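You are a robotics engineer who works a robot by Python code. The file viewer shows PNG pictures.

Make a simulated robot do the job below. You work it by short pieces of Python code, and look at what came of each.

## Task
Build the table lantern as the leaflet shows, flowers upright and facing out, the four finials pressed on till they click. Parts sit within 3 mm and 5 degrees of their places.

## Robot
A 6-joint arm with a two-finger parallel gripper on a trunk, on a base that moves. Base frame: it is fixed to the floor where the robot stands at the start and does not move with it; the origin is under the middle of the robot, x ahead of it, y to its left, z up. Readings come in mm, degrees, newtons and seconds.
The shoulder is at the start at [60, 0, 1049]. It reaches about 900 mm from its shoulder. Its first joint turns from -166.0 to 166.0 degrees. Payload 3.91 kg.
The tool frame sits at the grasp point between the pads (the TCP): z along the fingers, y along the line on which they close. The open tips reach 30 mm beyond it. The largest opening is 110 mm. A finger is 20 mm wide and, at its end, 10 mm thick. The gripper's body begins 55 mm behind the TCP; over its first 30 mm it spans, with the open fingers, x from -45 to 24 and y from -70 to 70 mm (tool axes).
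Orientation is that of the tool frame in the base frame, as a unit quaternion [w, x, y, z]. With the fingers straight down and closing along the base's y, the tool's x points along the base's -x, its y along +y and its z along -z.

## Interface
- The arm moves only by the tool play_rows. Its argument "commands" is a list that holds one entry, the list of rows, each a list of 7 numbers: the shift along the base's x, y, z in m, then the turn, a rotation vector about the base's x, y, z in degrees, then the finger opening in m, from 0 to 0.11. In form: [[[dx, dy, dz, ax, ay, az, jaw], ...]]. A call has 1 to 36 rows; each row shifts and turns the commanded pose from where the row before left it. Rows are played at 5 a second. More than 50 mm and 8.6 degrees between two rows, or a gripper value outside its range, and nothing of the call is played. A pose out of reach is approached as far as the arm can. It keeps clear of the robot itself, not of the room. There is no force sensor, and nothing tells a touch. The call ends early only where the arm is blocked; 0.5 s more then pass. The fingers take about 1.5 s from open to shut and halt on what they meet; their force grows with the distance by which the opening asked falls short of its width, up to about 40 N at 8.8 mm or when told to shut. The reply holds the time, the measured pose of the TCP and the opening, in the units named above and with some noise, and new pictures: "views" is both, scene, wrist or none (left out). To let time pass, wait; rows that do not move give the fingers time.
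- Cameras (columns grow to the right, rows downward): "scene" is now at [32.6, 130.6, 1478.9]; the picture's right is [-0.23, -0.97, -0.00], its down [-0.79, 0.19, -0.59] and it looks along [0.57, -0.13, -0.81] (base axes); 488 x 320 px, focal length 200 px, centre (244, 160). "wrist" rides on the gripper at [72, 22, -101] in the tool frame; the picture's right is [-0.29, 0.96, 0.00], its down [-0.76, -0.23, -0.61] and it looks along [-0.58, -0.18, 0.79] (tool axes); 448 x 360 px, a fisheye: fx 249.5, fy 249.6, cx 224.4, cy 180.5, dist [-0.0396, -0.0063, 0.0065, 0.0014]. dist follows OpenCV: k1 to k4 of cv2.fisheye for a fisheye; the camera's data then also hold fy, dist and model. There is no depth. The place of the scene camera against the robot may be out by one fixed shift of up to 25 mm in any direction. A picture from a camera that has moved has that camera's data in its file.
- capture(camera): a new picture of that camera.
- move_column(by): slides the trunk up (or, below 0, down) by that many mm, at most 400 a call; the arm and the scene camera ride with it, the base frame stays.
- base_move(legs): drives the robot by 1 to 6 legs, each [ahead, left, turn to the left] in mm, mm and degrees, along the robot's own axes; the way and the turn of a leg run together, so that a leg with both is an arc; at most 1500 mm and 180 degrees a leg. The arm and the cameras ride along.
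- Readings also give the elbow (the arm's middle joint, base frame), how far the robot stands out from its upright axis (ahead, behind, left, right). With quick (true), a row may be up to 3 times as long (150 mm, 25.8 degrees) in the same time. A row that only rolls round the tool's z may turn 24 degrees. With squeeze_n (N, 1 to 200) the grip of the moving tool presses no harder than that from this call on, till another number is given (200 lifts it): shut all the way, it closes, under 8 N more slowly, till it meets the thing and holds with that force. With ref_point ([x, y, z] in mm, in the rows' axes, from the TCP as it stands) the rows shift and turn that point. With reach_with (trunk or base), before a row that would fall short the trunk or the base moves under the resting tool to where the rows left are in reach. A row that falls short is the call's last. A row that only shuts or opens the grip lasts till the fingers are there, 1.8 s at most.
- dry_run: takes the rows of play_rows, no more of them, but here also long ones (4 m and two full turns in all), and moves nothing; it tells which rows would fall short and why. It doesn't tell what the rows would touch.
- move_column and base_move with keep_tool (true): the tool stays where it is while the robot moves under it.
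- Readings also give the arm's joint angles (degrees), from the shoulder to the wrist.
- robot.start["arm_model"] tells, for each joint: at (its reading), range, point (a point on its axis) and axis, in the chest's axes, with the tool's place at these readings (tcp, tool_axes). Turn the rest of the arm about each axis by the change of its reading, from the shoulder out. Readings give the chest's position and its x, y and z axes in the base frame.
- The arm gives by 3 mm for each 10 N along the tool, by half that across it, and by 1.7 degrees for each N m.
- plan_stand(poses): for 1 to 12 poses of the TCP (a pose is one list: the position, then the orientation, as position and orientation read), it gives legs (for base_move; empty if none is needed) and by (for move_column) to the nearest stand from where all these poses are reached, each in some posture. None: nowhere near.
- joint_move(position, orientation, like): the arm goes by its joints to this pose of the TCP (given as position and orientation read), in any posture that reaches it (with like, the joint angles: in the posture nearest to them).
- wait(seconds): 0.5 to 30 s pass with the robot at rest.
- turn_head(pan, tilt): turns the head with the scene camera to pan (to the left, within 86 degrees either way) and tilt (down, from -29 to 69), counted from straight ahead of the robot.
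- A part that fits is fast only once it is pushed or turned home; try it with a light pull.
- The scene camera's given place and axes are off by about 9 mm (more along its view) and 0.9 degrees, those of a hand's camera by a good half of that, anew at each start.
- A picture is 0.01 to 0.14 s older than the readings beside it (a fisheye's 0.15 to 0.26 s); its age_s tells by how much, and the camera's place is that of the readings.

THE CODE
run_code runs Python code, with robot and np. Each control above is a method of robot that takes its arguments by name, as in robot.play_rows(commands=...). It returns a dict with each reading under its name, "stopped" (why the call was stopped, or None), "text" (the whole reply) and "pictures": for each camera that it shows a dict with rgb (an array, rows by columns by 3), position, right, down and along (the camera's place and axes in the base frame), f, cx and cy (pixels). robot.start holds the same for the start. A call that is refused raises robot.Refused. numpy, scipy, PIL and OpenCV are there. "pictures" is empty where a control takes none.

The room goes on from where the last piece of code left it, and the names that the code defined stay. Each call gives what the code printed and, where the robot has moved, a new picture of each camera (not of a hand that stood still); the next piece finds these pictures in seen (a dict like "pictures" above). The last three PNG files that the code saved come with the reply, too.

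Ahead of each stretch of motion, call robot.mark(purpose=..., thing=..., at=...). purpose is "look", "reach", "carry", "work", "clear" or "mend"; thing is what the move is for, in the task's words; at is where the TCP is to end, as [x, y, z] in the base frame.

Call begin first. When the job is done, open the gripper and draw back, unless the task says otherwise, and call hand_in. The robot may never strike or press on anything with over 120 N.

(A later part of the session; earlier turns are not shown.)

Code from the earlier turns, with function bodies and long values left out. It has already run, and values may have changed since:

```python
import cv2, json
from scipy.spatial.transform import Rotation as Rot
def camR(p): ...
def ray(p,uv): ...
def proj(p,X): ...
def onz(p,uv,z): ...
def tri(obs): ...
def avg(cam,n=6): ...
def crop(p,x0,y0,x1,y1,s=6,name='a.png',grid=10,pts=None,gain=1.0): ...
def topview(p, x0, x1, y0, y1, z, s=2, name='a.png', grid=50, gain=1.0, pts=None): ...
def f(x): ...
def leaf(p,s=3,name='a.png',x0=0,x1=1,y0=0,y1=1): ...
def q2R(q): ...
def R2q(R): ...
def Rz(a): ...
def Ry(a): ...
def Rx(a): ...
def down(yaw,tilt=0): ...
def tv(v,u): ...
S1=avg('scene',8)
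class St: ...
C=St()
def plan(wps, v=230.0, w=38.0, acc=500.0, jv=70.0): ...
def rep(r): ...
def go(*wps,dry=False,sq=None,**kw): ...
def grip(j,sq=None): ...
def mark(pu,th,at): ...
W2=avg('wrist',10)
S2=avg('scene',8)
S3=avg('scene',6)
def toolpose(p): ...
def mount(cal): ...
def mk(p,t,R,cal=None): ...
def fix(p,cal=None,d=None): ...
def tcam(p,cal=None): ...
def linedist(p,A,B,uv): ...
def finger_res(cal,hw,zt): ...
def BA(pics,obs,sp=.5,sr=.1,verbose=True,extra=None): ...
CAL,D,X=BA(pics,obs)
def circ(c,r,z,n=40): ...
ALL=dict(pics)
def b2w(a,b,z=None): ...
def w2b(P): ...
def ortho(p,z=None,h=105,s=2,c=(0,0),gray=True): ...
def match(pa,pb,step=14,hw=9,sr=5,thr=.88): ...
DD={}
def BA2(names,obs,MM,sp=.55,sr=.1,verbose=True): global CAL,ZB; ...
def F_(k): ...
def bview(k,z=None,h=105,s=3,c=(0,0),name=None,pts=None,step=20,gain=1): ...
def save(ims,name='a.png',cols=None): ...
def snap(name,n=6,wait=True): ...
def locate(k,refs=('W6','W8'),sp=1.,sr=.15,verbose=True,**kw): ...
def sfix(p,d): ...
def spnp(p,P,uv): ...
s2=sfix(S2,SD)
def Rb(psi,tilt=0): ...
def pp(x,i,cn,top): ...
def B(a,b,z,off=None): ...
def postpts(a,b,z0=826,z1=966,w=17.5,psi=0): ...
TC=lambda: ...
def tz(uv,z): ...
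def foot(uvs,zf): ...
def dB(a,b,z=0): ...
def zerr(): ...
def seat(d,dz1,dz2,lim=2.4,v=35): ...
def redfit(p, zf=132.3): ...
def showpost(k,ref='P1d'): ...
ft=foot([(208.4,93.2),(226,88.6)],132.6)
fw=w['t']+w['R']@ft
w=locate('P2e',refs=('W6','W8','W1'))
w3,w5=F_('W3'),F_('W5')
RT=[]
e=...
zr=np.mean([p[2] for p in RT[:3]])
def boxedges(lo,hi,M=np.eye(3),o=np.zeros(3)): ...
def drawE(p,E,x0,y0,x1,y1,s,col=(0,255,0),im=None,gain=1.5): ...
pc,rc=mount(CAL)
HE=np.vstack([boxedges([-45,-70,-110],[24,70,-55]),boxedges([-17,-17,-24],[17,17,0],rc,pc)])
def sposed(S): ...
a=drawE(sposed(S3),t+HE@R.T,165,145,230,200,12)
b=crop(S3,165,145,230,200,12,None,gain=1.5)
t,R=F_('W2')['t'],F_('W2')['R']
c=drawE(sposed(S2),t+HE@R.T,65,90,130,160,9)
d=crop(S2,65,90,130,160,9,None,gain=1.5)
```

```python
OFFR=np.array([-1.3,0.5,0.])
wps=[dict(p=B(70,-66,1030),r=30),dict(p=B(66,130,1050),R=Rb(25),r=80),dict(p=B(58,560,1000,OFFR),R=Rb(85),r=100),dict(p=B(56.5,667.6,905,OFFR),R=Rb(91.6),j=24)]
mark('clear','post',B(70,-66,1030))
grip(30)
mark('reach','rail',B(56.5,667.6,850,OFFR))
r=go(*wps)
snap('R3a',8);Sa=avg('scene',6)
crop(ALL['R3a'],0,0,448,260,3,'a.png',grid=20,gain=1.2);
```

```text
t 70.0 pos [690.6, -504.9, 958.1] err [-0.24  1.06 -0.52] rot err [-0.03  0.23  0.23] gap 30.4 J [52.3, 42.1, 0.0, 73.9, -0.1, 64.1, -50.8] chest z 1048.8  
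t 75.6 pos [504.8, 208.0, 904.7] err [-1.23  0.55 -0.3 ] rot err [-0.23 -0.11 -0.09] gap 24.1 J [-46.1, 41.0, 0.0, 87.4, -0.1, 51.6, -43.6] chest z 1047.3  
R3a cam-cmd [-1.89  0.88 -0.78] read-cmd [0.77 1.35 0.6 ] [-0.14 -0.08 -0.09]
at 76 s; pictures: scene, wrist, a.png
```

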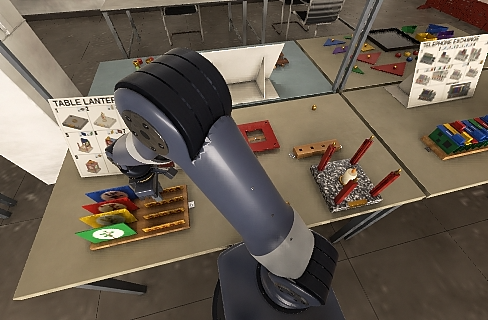

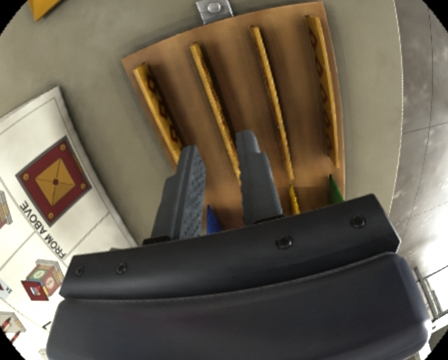

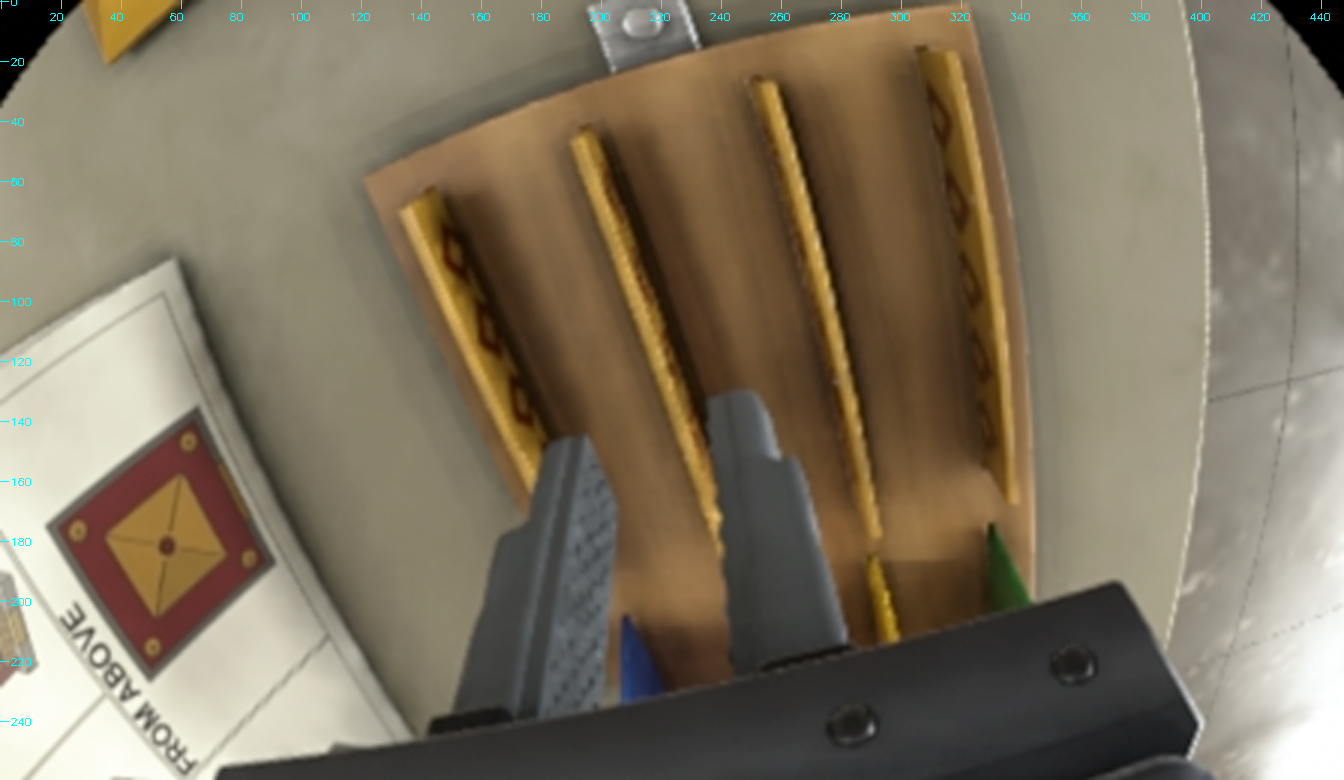

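```python
w=F_('R3a')
for a,b,c in(((297.3,9.3),(359.7,25.5),(317.8,17.7)),((310.5,59),(368.8,102.3),(256.3,27)),((318.5,105),(368.3,164.3),(192.5,47.3))):
    P,e=tri([(w3,a),(w5,b),(w,c)]);print(P,w2b(P),e)
for a,c in(((418,5.5),(337.8,167)),((421.5,47.5),(292,179.3))):
    P,e=tri([(w3,a),(w,c)]);print(P,w2b(P),e)
bview('R3a',z=836,h=90,s=7,c=(35,667),name='a.png',step=10,gain=1.2);
print(w['t'],w2b(w['t']))
```

```text
[436.5  123.91 834.43] [-29.4  601.72] [array([ 1.2, -0.4]), array([ 0.5, -1.3]), array([-1.9, -1.7])]
[479.24 135.03 835.46] [ 14.76 602.6 ] [array([ 0.2, -0.3]), array([ 0.7, -0.6]), array([-1.1, -0.7])]
[522.28 147.67 833.22] [ 59.56 604.9 ] [array([0.8, 0.3]), array([ 0.5, -1.3]), array([-1.1, -1.3])]
[402.85 249.34 836.41] [-32.97 731.54] [array([ 0.5, -0.1]), array([-0.3, -0.5])]
[445.49 261.22 835.24] [ 11.26 733.19] [array([ 1.1, -0.1]), array([-0.7, -1.3])]
[505.47 208.57 904.91] [ 57.36 668.03]
at 76 s; pictures: a.png
```

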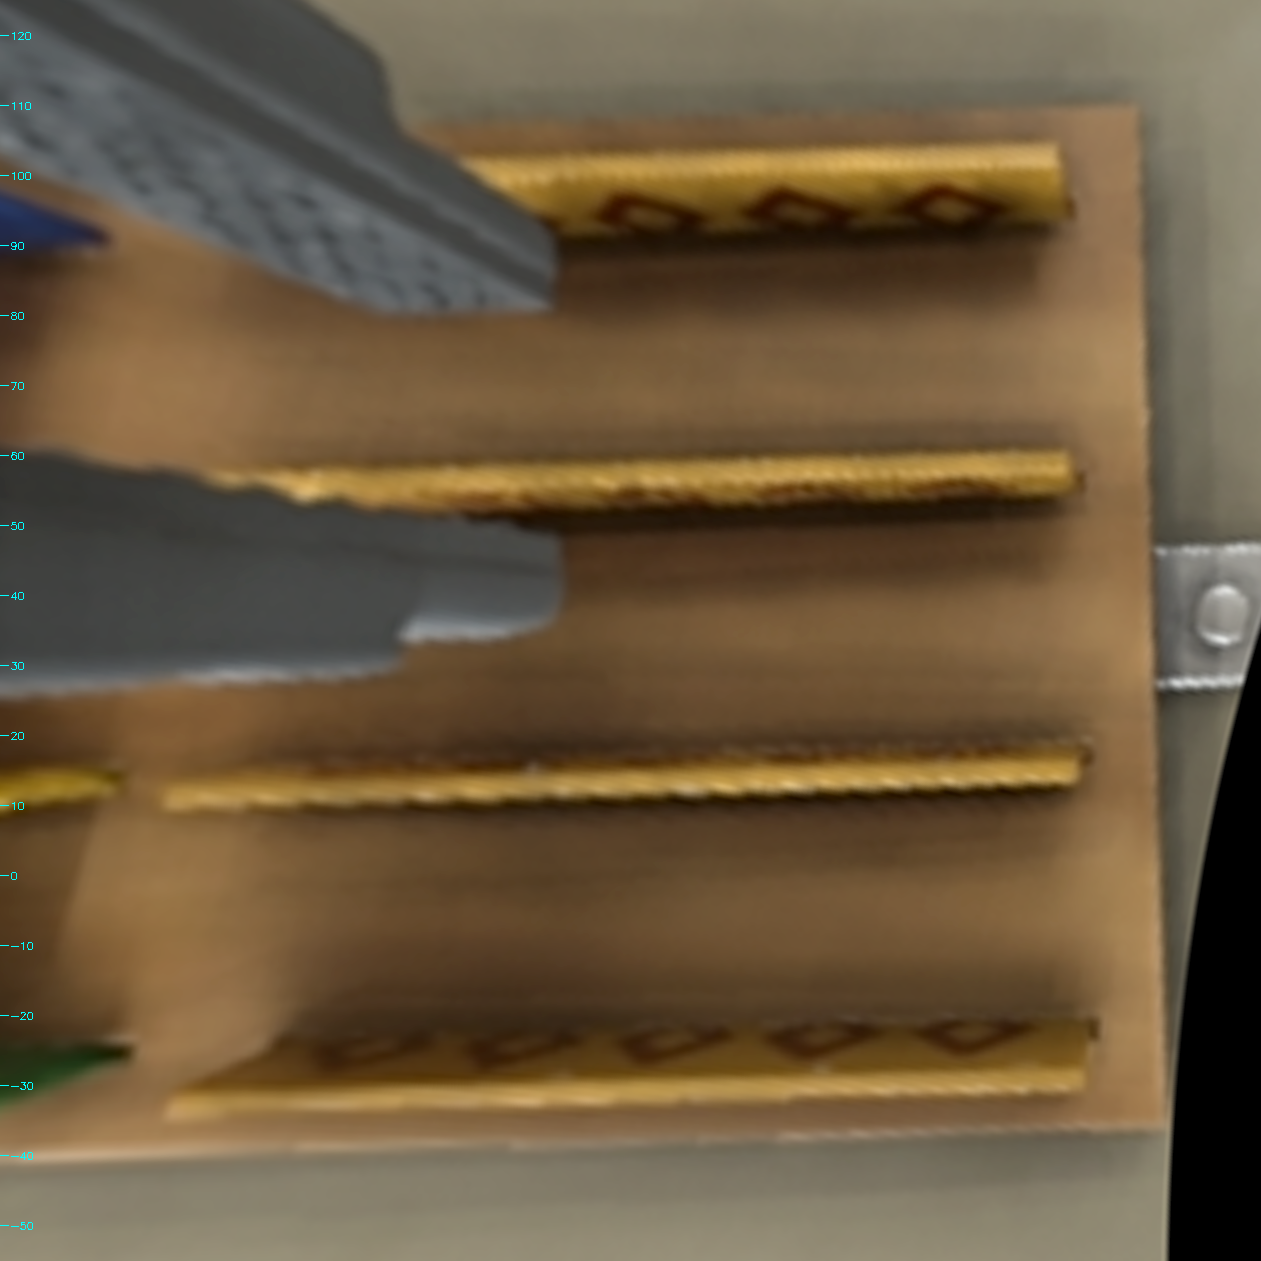

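```python
RL=[np.array([57.05,669.7])+ (Rz(1.6)@[44.*(i-2),0,0])[:2] for i in range(4)];print(RL)
p0=C.p+dB(*(RL[2]-w2b(w['t'])))
r=go(dict(p=[p0[0],p0[1],880],j=18,r=10),dict(p=[p0[0],p0[1],851.5],j=15,v=100))
snap('R3b',6)
grip(0,sq=40)
snap('R3c',6)
def tview(k,z,x0=-20,x1=90,y0=-40,y1=60,s=8,gain=1.3,pts=None):
    # view in the tool frame on the plane z; up = +x, right = +y
    xs=np.arange(x1,x0,-1/s);ys=np.arange(y0,y1,1/s);X_,Y_=np.meshgrid(xs,ys,indexing='ij')
    uv=proj(TC(),np.stack([X_,Y_,np.full_like(X_,z)],-1)).astype(np.float32)
    im=cv2.remap(ALL[k]['rgb'],uv[...,0],uv[...,1],cv2.INTER_CUBIC);im=(255*(im/255.)**(1/gain)).astype(np.uint8)
    st=5 if s>=8 else 10
    for v in range(-200,200,st):
        i=int(round((x1-v)*s));j=int(round((v-y0)*s))
        if 0<=i<im.shape[0]: cv2.line(im,(0,i),(8,i),(0,255,255),1);cv2.putText(im,str(v),(10,i+4),0,.35,(0,255,255),1)
        if 0<=j<im.shape[1]: cv2.line(im,(j,0),(j,8),(0,255,255),1);cv2.putText(im,str(v),(j-8,20),0,.35,(0,255,255),1)
    if pts is not None:
        for x,y in pts: cv2.circle(im,(int(round((y-y0)*s)),int(round((x1-x)*s))),1,(0,255,0),-1)
    return im
gp=[(x,y) for x in range(-15,66,10) for y in(-1.5,1.5)]
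save([tview(k,15.5,y0=-30,y1=55,pts=gp) for k in('R3b','R3c')])
```

```text
[array([-30.92, 667.24]), array([ 13.07, 668.47]), array([ 57.05, 669.7 ]), array([101.03, 670.93])]
t 77.6 pos [504.1, 211.7, 850.9] err [-1.24  2.7  -0.6 ] rot err [ 0.07  0.09 -0.09] gap 15.0 J [-46.2, 47.5, 0.0, 87.7, 0.1, 44.7, -43.7] chest z 1047.3  
R3b cam-cmd [-0.35  4.27  0.57] read-cmd [-1.24  2.7  -0.7 ] [ 0.05 -0.01 -0.06]
t 78.9 pos [503.9, 209.8, 851.5] err [-1.44  0.8   0.  ] rot err [-0.02  0.16 -0.09] gap 1.8 J [-46.3, 47.5, 0.0, 87.8, 0.1, 44.9, -43.6] chest z 1047.3  
R3c cam-cmd [-2.23  1.86  0.06] read-cmd [-1.34  0.8   0.1 ] [-0.18  0.12 -0.02]
at 79 s; pictures: scene, wrist, a.png
```

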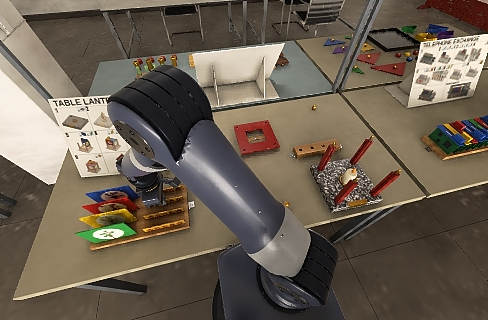

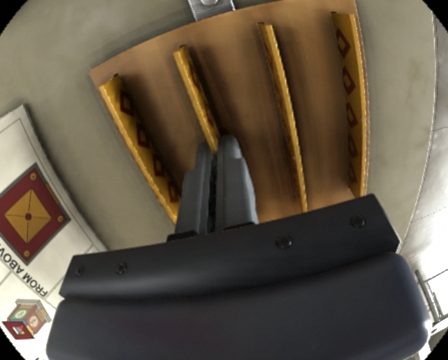

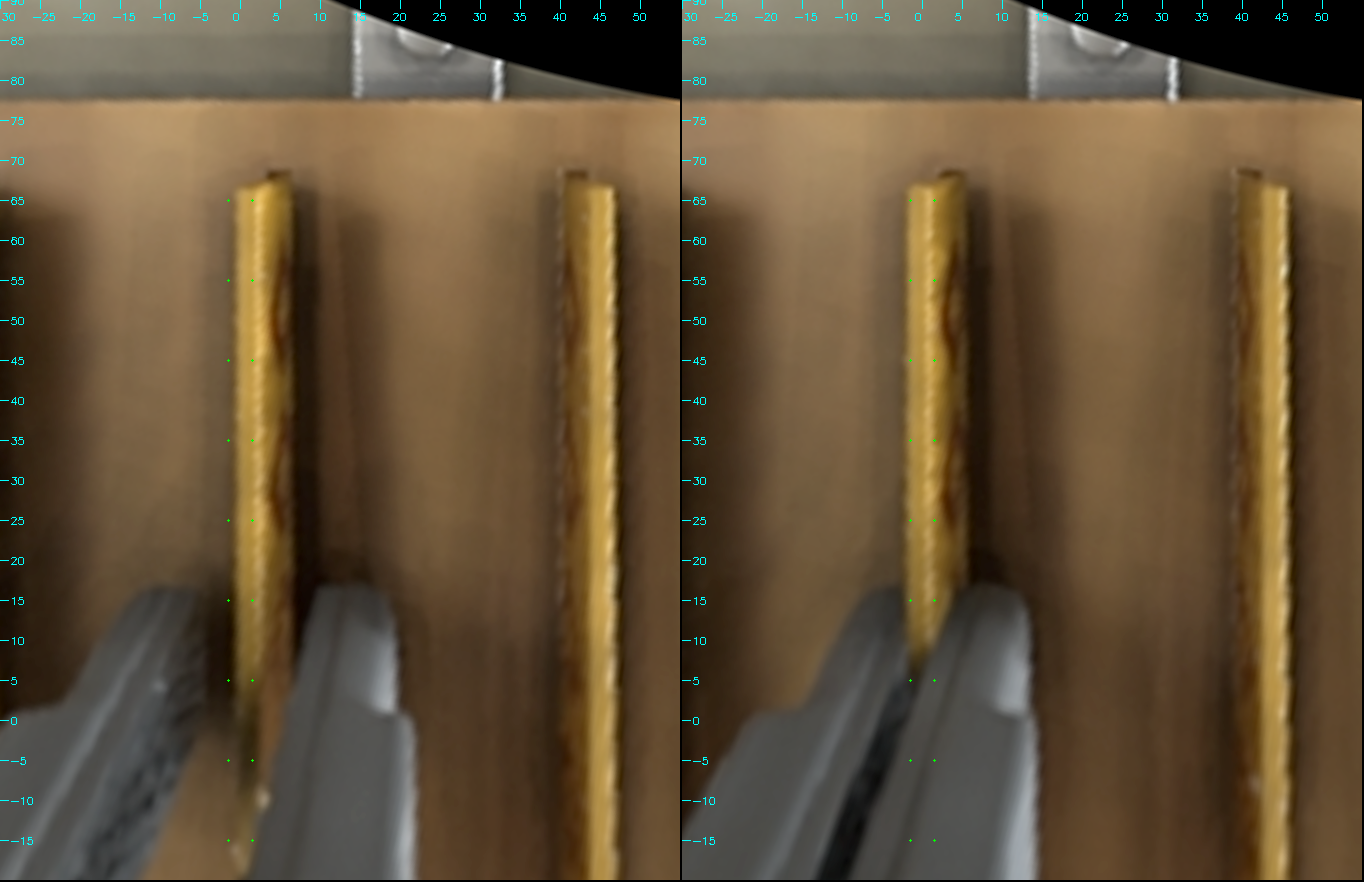

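```python
mark('carry','rail',B(1.7,70,876))
p0=C.p.copy()
r=go(dict(p=p0+[0,0,18],v=70,r=1),dict(p=p0+[0,0,90],r=50),dict(p=B(25,480,1040),R=Rb(65),r=100),dict(p=B(1.7,150,1058),R=Rb(6),r=40),dict(p=B(1.7,70,1044),R=Rb(0)))
snap('R3d',8);w=locate('R3d',refs=('W6','W8','W1','P3d'))
save([tview('R3d',15,y0=-25,y1=30,pts=gp,x1=85,x0=0,s=10),crop(w,140,0,260,140,6,None,gain=1.2)])
```

```text
t 84.2 pos [591.6, -385.0, 1040.9] err [-0.03  1.82 -2.3 ] rot err [-0.14  0.21  0.23] gap 1.8 J [46.5, 14.9, 0.0, 98.7, -0.3, 66.5, -44.9] chest z 1049.4  
R3d cam-cmd [-1.14  1.13 -2.79] read-cmd [-0.13  1.82 -2.2 ] [-0.18  0.23  0.17]
R3d n 297 rms 0.07 true [ 590.5  -385.38 1041.63] true-cmd [-1.14  1.45 -1.57] rot [-0.21  0.26  0.23] in base [ 2.01 70.59]
at 85 s; pictures: scene, wrist, a.png
```

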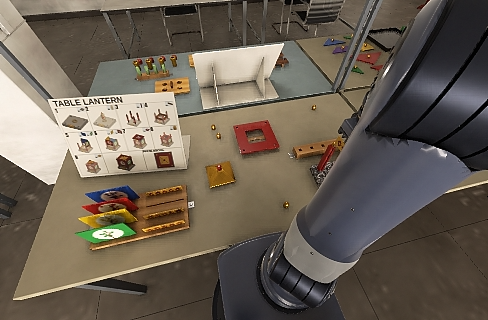

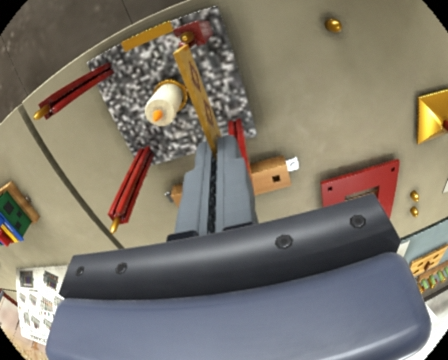

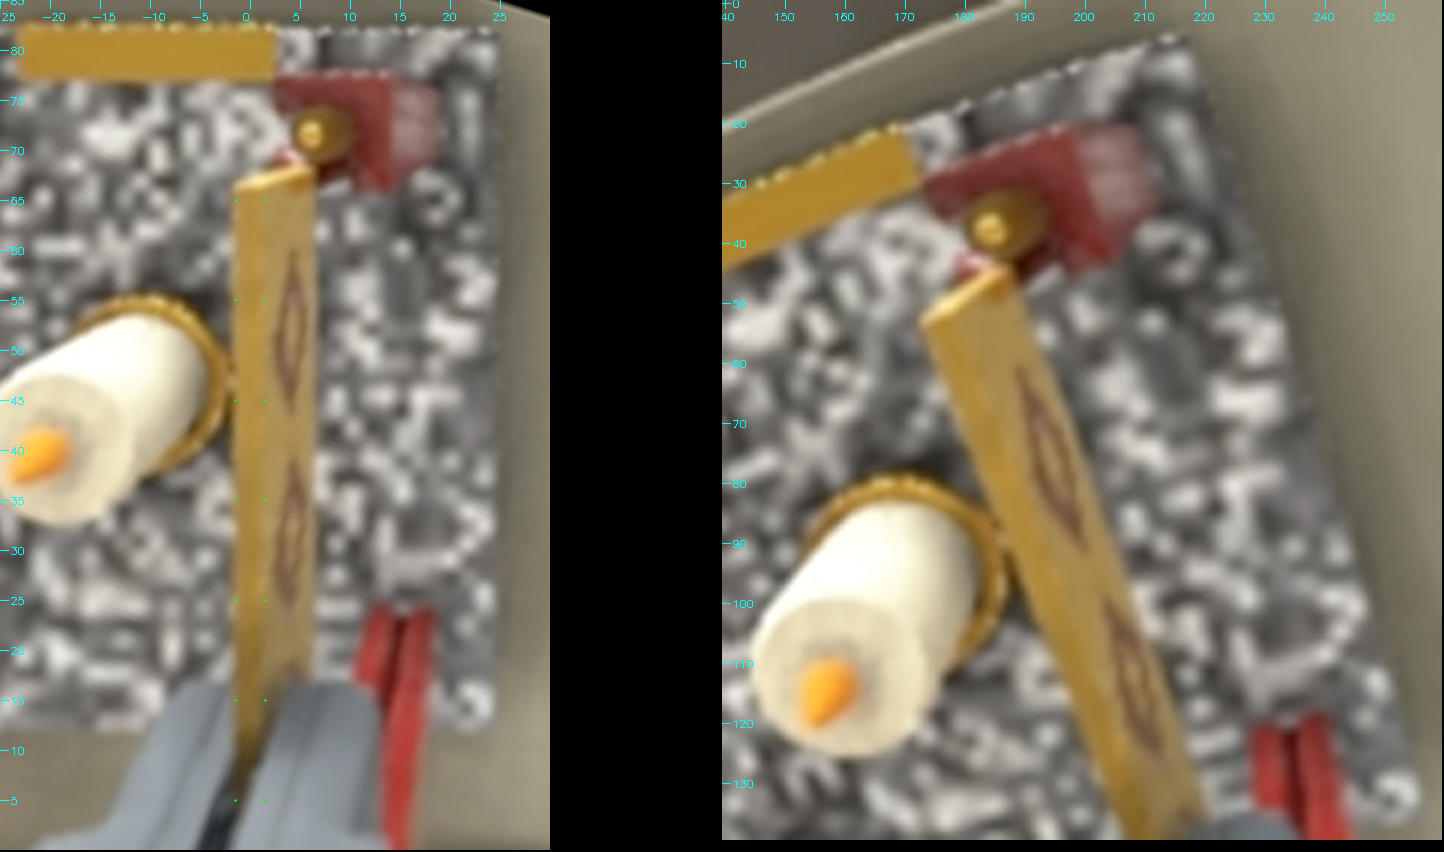

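```python
def sq(c,h=9): return [(c[0]+i*h,c[1]+j*h) for i in(-1,0,1) for j in(-1,0,1)]
save([bview('R3d',z=968,h=18,s=12,c=c,step=5,pts=sq(c),gain=1.3) for c in((-70,70),(-70,-70),(70,-70))]+[bview(k,z=968,h=18,s=12,c=c,step=5,pts=sq(c),gain=1.3) for k,c in(('P2d',(70,70)),('P3d',(-70,70)),('P2e',(70,70)))],cols=3)
for x in (66.9,-63.8):
    P=w['t']+w['R']@[x,-0.1,47.5];print(w2b(P),P[2])
```

```text
[-65.14  70.1 ] 994.4806443579661
[65.56 70.62] 993.7888024229051
at 85 s; pictures: a.png
```

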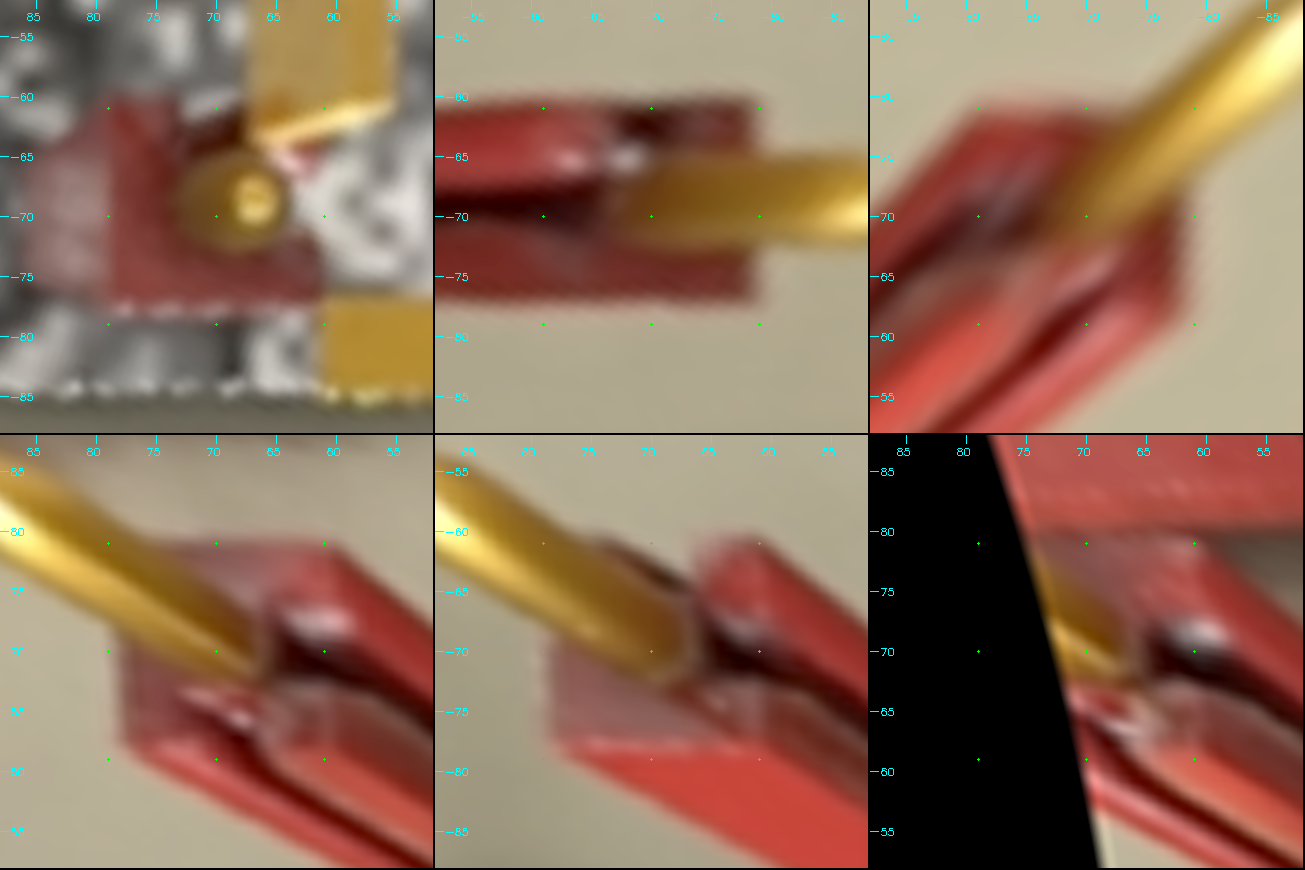

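```python
p0=C.p+dB(0.2,-0.45)
go(dict(p=[p0[0],p0[1],1037],R=Rb(-0.22),v=40,r=2),dict(p=[p0[0],p0[1],1008],v=40))
snap('R3e',5);w=locate('R3e',refs=('W6','W8','W1','P3d'))
save([tview(k,15,y0=-25,y1=30,pts=gp,x1=85,x0=0,s=10) for k in('R3d','R3e')])
```

```text
t 86.1 pos [590.9, -386.2, 1006.7] err [-1.03  1.01 -1.3 ] rot err [-0.25  0.2  -0.01] gap 1.8 J [46.6, 18.0, 0.0, 101.6, -0.3, 60.5, -44.4] chest z 1049.4  
R3e cam-cmd [-0.93  0.75 -1.89] read-cmd [-1.03  1.01 -1.  ] [-0.28  0.32 -0.07]
R3e n 281 rms 0.09 true [ 590.63 -385.96 1007.4 ] true-cmd [-1.3   1.25 -0.6 ] rot [-0.24  0.27 -0.05] in base [ 2.   69.99]
at 87 s; pictures: scene, wrist, a.png
```

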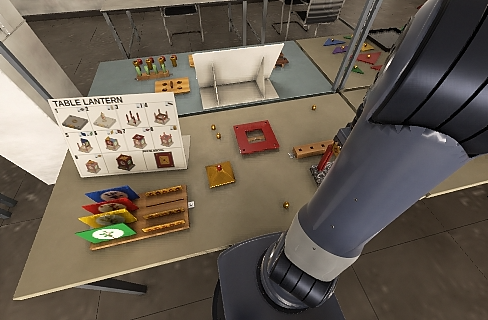

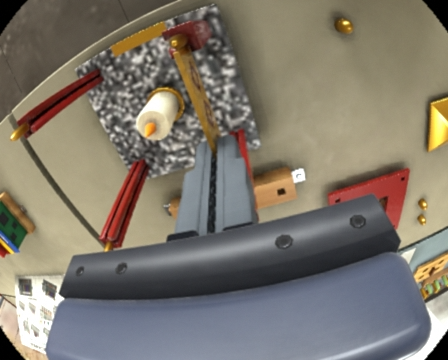

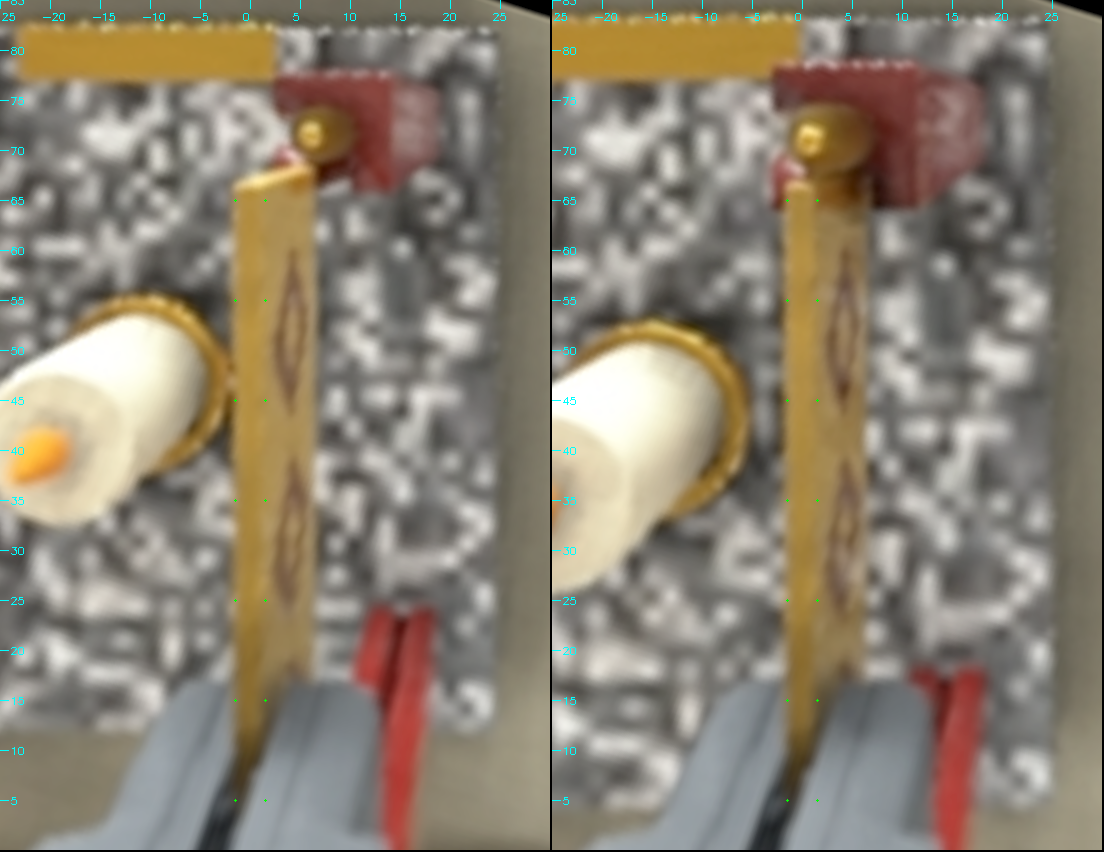

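```python
go(dict(p=[p0[0]-.3,p0[1]+.2,888],v=90))
snap('R3f',5);w=locate('R3f',refs=('W6','W8','W1','P3d'))
save([tview(k,15,y0=-25,y1=30,pts=gp,x1=85,x0=0,s=10) for k in('R3e','R3f')])
```

```text
t 88.6 pos [591.9, -386.5, 887.8] err [ 0.27  0.51 -0.2 ] rot err [-0.25  0.2  -0.01] gap 1.8 J [46.5, 32.6, 0.0, 107.8, -0.3, 39.6, -44.2] chest z 1049.4  
R3f cam-cmd [-0.51  1.7  -0.02] read-cmd [0.17 0.51 0.1 ] [-0.17  0.25 -0.03]
R3f n 59 rms 0.15 true [ 591.27 -385.99  888.31] true-cmd [-0.37  1.02  0.31] rot [-0.21  0.24 -0.05] in base [ 2.61 69.81]
at 89 s; pictures: scene, wrist, a.png
```

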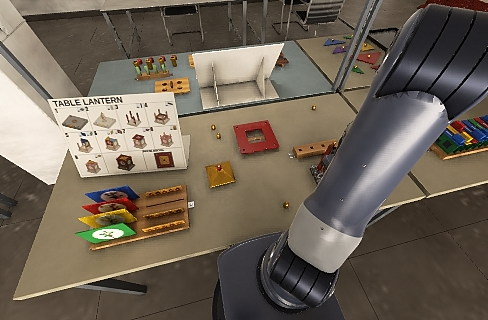

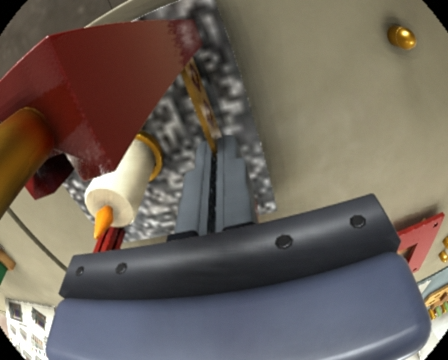

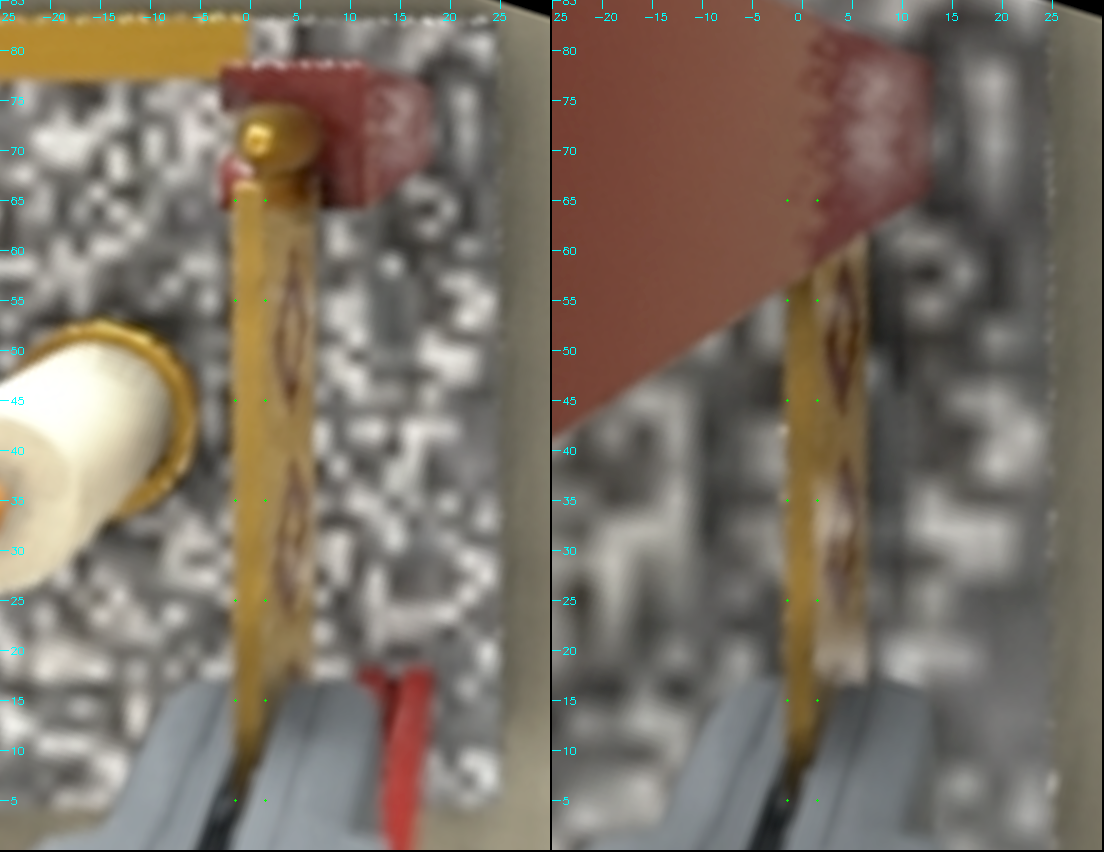

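```python
go(dict(p=[C.p[0]-.4,C.p[1],873.5],v=30))
snap('R3g',5);w=locate('R3g',refs=('W6','W8','W1','P3d'))
save([tview(k,15,y0=-25,y1=30,pts=gp,x1=85,x0=0,s=10) for k in('R3f','R3g')])
```

```text
t 90.0 pos [591.1, -385.8, 877.8] err [-0.13  1.21  4.3 ] rot err [-0.25  0.2  -0.01] gap 1.8 J [46.5, 34.3, 0.0, 108.0, -0.3, 37.8, -44.3] chest z 1049.7  
R3g cam-cmd [0.26 2.48 3.45] read-cmd [-0.13  1.11  4.3 ] [-0.11  0.27  0.04]
R3g n 47 rms 0.28 true [ 590.93 -386.19  877.14] true-cmd [-0.3   0.82  3.64] rot [-0.23  0.09  0.01] in base [ 2.24 69.7 ]
at 91 s; pictures: scene, wrist, a.png
```

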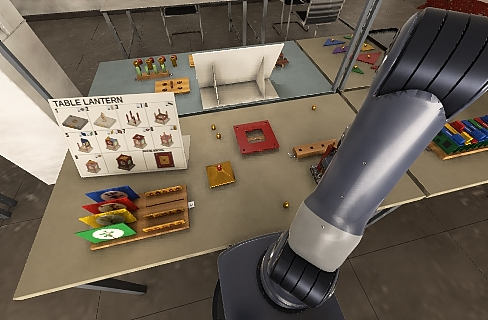

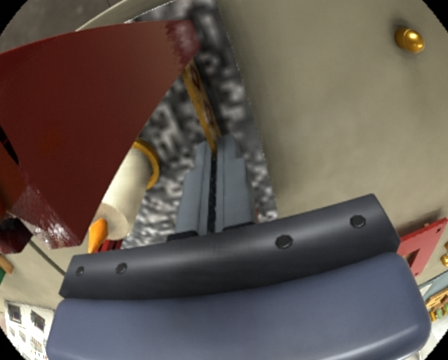

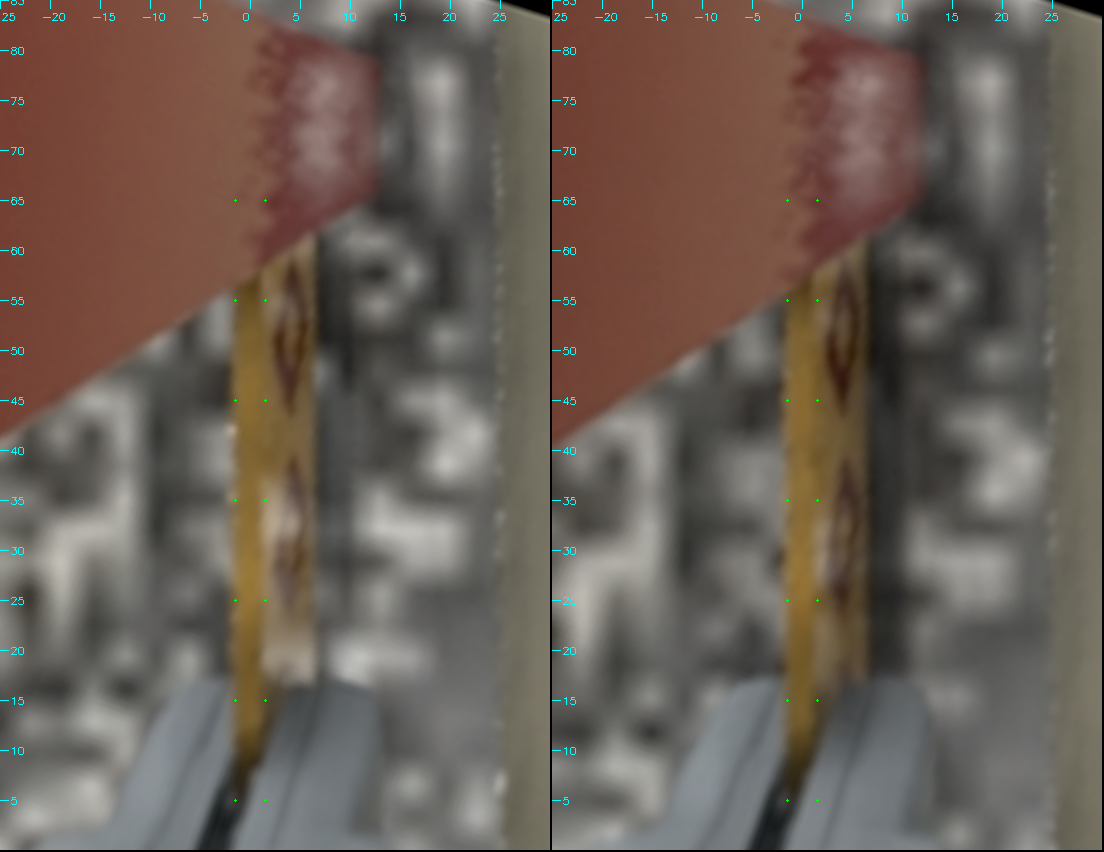

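```python
RC3=ALL['R3b']['cmd'][0]+dB(-1.0,-1.3)
def railcmd(i,z=851.5):
    p=RC3+dB(*(RL[i]-RL[2]));p[2]=z;return p
def rise(z=1030): return dict(p=[C.p[0],C.p[1],z],r=25)
mark('clear','rail',[C.p[0],C.p[1],1030])
grip(16)
mark('reach','rail',railcmd(1))
r=go(dict(p=[C.p[0],C.p[1],1045],r=30),dict(p=B(3,200,1050),R=Rb(15),r=80),dict(p=B(12,590,985),R=Rb(86),r=80),dict(p=railcmd(1,905),R=Rb(91.6),j=18,r=30),dict(p=railcmd(1),j=16,v=110))
snap('R2b',6)
save([tview(k,15,y0=-30,y1=55,pts=gp) for k in('R3c','R2b')])
```

```text
t 91.1 pos [591.6, -385.2, 871.2] err [ 0.37  1.81 -2.3 ] rot err [-0.24  0.09 -0.01] gap 15.9 J [46.5, 34.9, 0.0, 108.1, -0.4, 37.2, -44.3] chest z 1049.2  
t 96.8 pos [461.8, 199.3, 851.8] err [-0.38  3.21  0.3 ] rot err [0.05 0.25 0.17] gap 17.0 J [-50.4, 44.6, 0.0, 94.1, 0.3, 41.3, -39.9] chest z 1049.2  
R2b cam-cmd [-0.97  4.61 -0.77] read-cmd [-0.48  3.21  0.3 ] [-0.05  0.19  0.18]
at 97 s; pictures: scene, wrist, a.png
```

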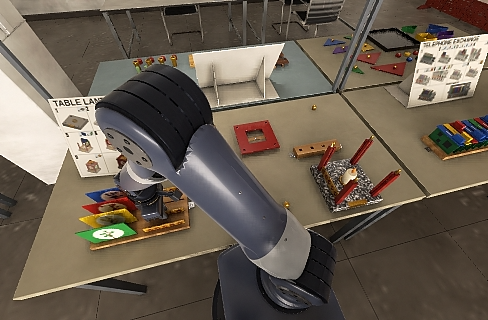

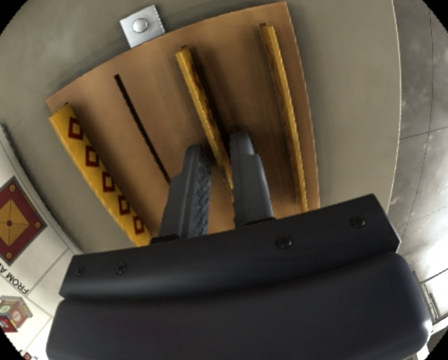

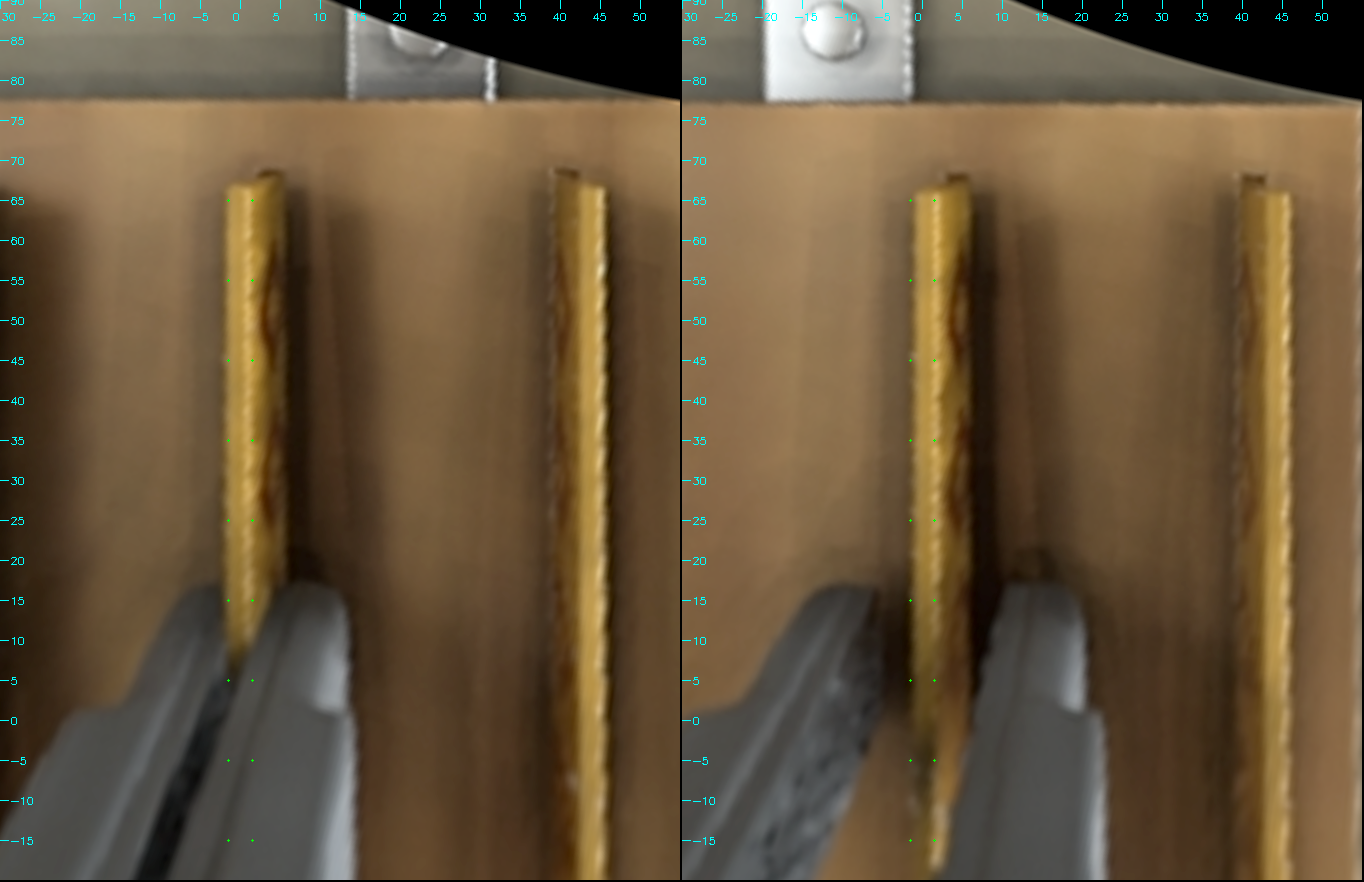

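```python
grip(0,sq=40)
mark('carry','rail',B(1,-70,877))
p0=C.p.copy()
r=go(dict(p=p0+[0,0,18],v=70,r=1),dict(p=p0+[0,0,90],r=50),dict(p=B(10,450,1050),R=Rb(65),r=100),dict(p=B(1,20,1066),R=Rb(4),r=50),dict(p=B(1,-70,1044),R=Rb(-.1)))
REFS=('W6','W8','W1','P3d')
snap('R2d',8);w=locate('R2d',refs=REFS)
save([tview(k,15,y0=-25,y1=30,pts=gp,x1=85,x0=0,s=10) for k in('R3d','R2d')]+[bview('R2d',z=968,h=18,s=12,c=(-70,-70),step=5,pts=sq((-70,-70)),gain=1.3)])
```

```text
t 97.9 pos [460.6, 197.8, 851.2] err [-1.58  1.71 -0.3 ] rot err [-0.02  0.16  0.07] gap 2.0 J [-50.4, 44.4, 0.0, 94.2, 0.2, 41.4, -39.7] chest z 1049.2  
t 103.3 pos [622.6, -522.7, 1043.4] err [-0.89  0.45  0.2 ] rot err [0.1  0.13 0.1 ] gap 1.7 J [58.9, 30.4, 0.0, 76.8, 0.0, 72.9, -57.1] chest z 1047.5  
R2d cam-cmd [-1.35  1.65  0.77] read-cmd [-0.59  1.55  0.2 ] [ 0.13  0.24 -0.  ]
R2d n 303 rms 0.24 true [ 622.56 -521.9  1044.12] true-cmd [-0.93  1.25  0.92] rot [0.12 0.33 0.1 ] in base [  1.46 -69.64]
at 104 s; pictures: scene, wrist, a.png
```

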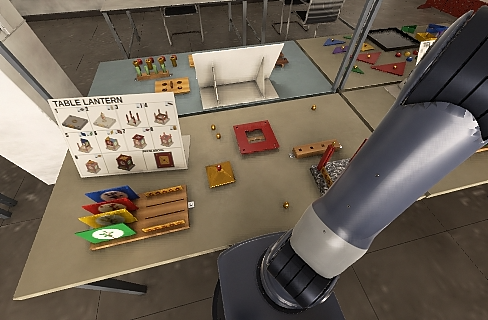

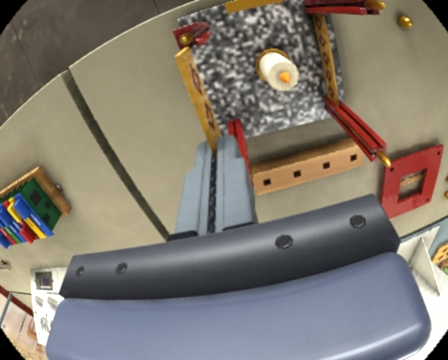

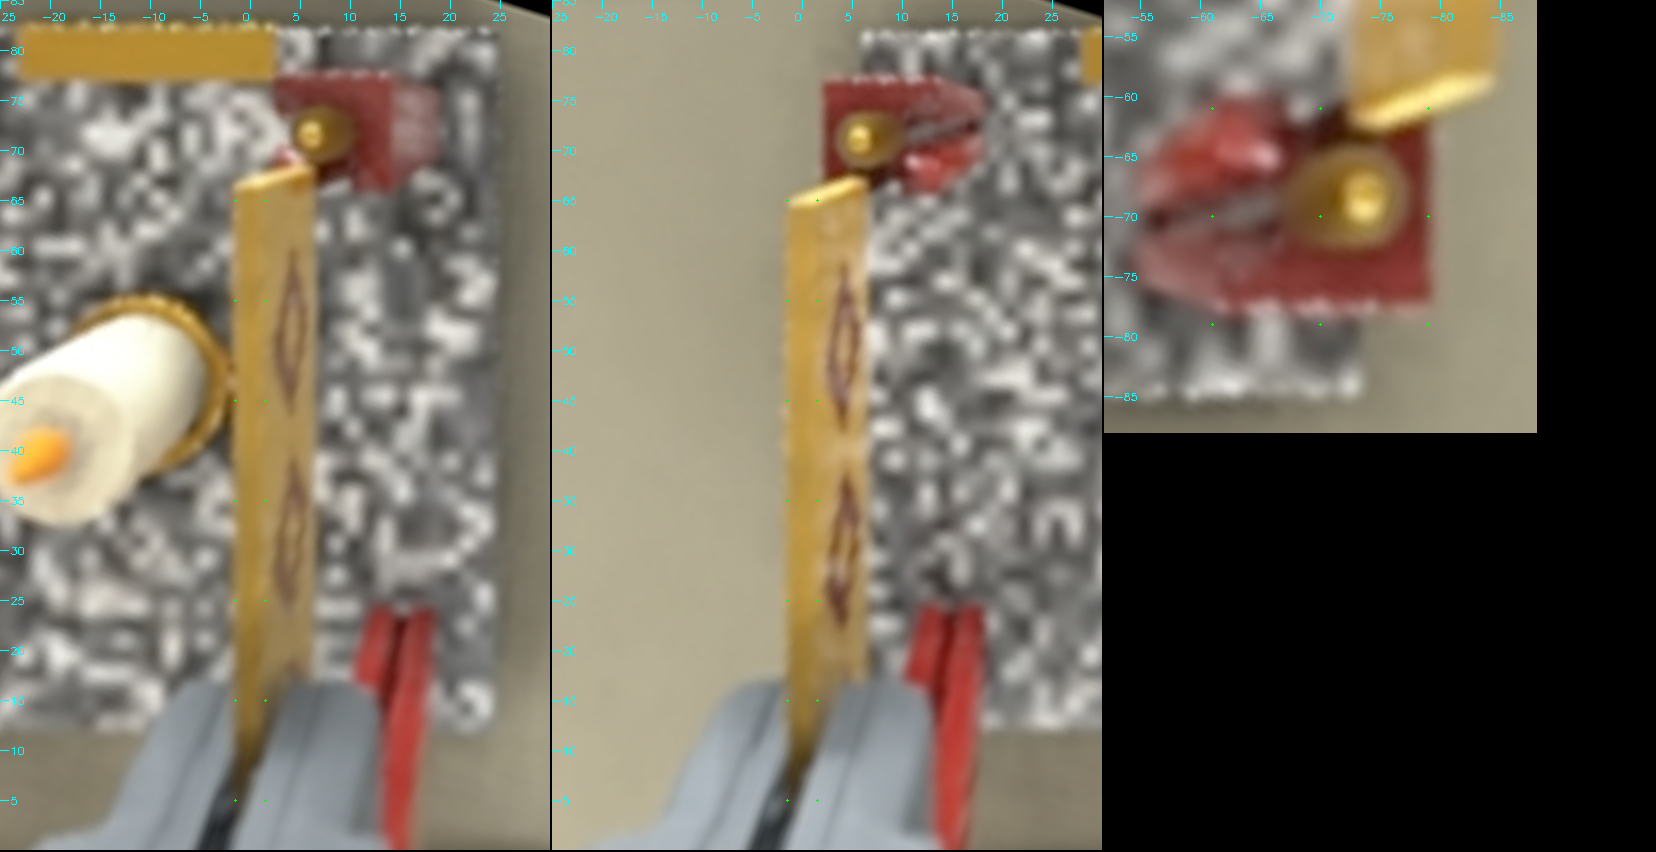

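```python
def railfix(w,xend,ca,cb,psi,zb=49,L=130.7):
    c=w['t']+w['R']@[xend-L/2,-0.1,zb];e=np.array([ca,cb])-w2b(c)
    dy=np.degrees(Rot.from_matrix(Rb(psi)@w['R'].T).as_rotvec()[2]);print('rail centre',w2b(c),c[2],'corr',e,dy);return e,dy,c[2]
def feed(name,e,dy,zb,depth=9):
    p0=C.p+dB(*e);z0=C.p[2];dz=w['t'][2]-z0
    go(dict(p=[p0[0],p0[1],z0-6],R=Rz(dy)@C.R,v=40,r=2),dict(p=[p0[0],p0[1],z0-(zb-968)-depth],v=45))
    snap(name,4);w2=locate(name,refs=REFS)
    res=w2['t'][2]-C.p[2]-dz;print('resist',res);return res
e,dy,zb=railfix(w,65.1,0.3,-70,0)
res=feed('R2e',e,dy,zb)
save([tview(k,15,y0=-25,y1=30,pts=gp,x1=85,x0=0,s=10) for k in('R2d','R2e')])
```

```text
rail centre [  1.46 -69.58] 995.1236853211466 corr [-1.16 -0.42] -0.00030621075991715547
t 105.2 pos [622.5, -521.3, 1007.9] err [0.04 2.53 0.82] rot err [0.21 0.14 0.1 ] gap 1.7 J [59.0, 32.8, 0.0, 80.1, 0.0, 67.3, -57.2] chest z 1047.5  
R2e cam-cmd [-1.33  0.94  0.6 ] read-cmd [0.14 2.53 1.02] [0.12 0.09 0.09]
R2e n 270 rms 0.34 true [ 621.9  -522.69 1008.  ] true-cmd [-0.56  1.14  0.92] rot [0.15 0.4  0.12] in base [  0.64 -70.26]
resist -6.822123168603866e-06
at 106 s; pictures: scene, wrist, a.png
```

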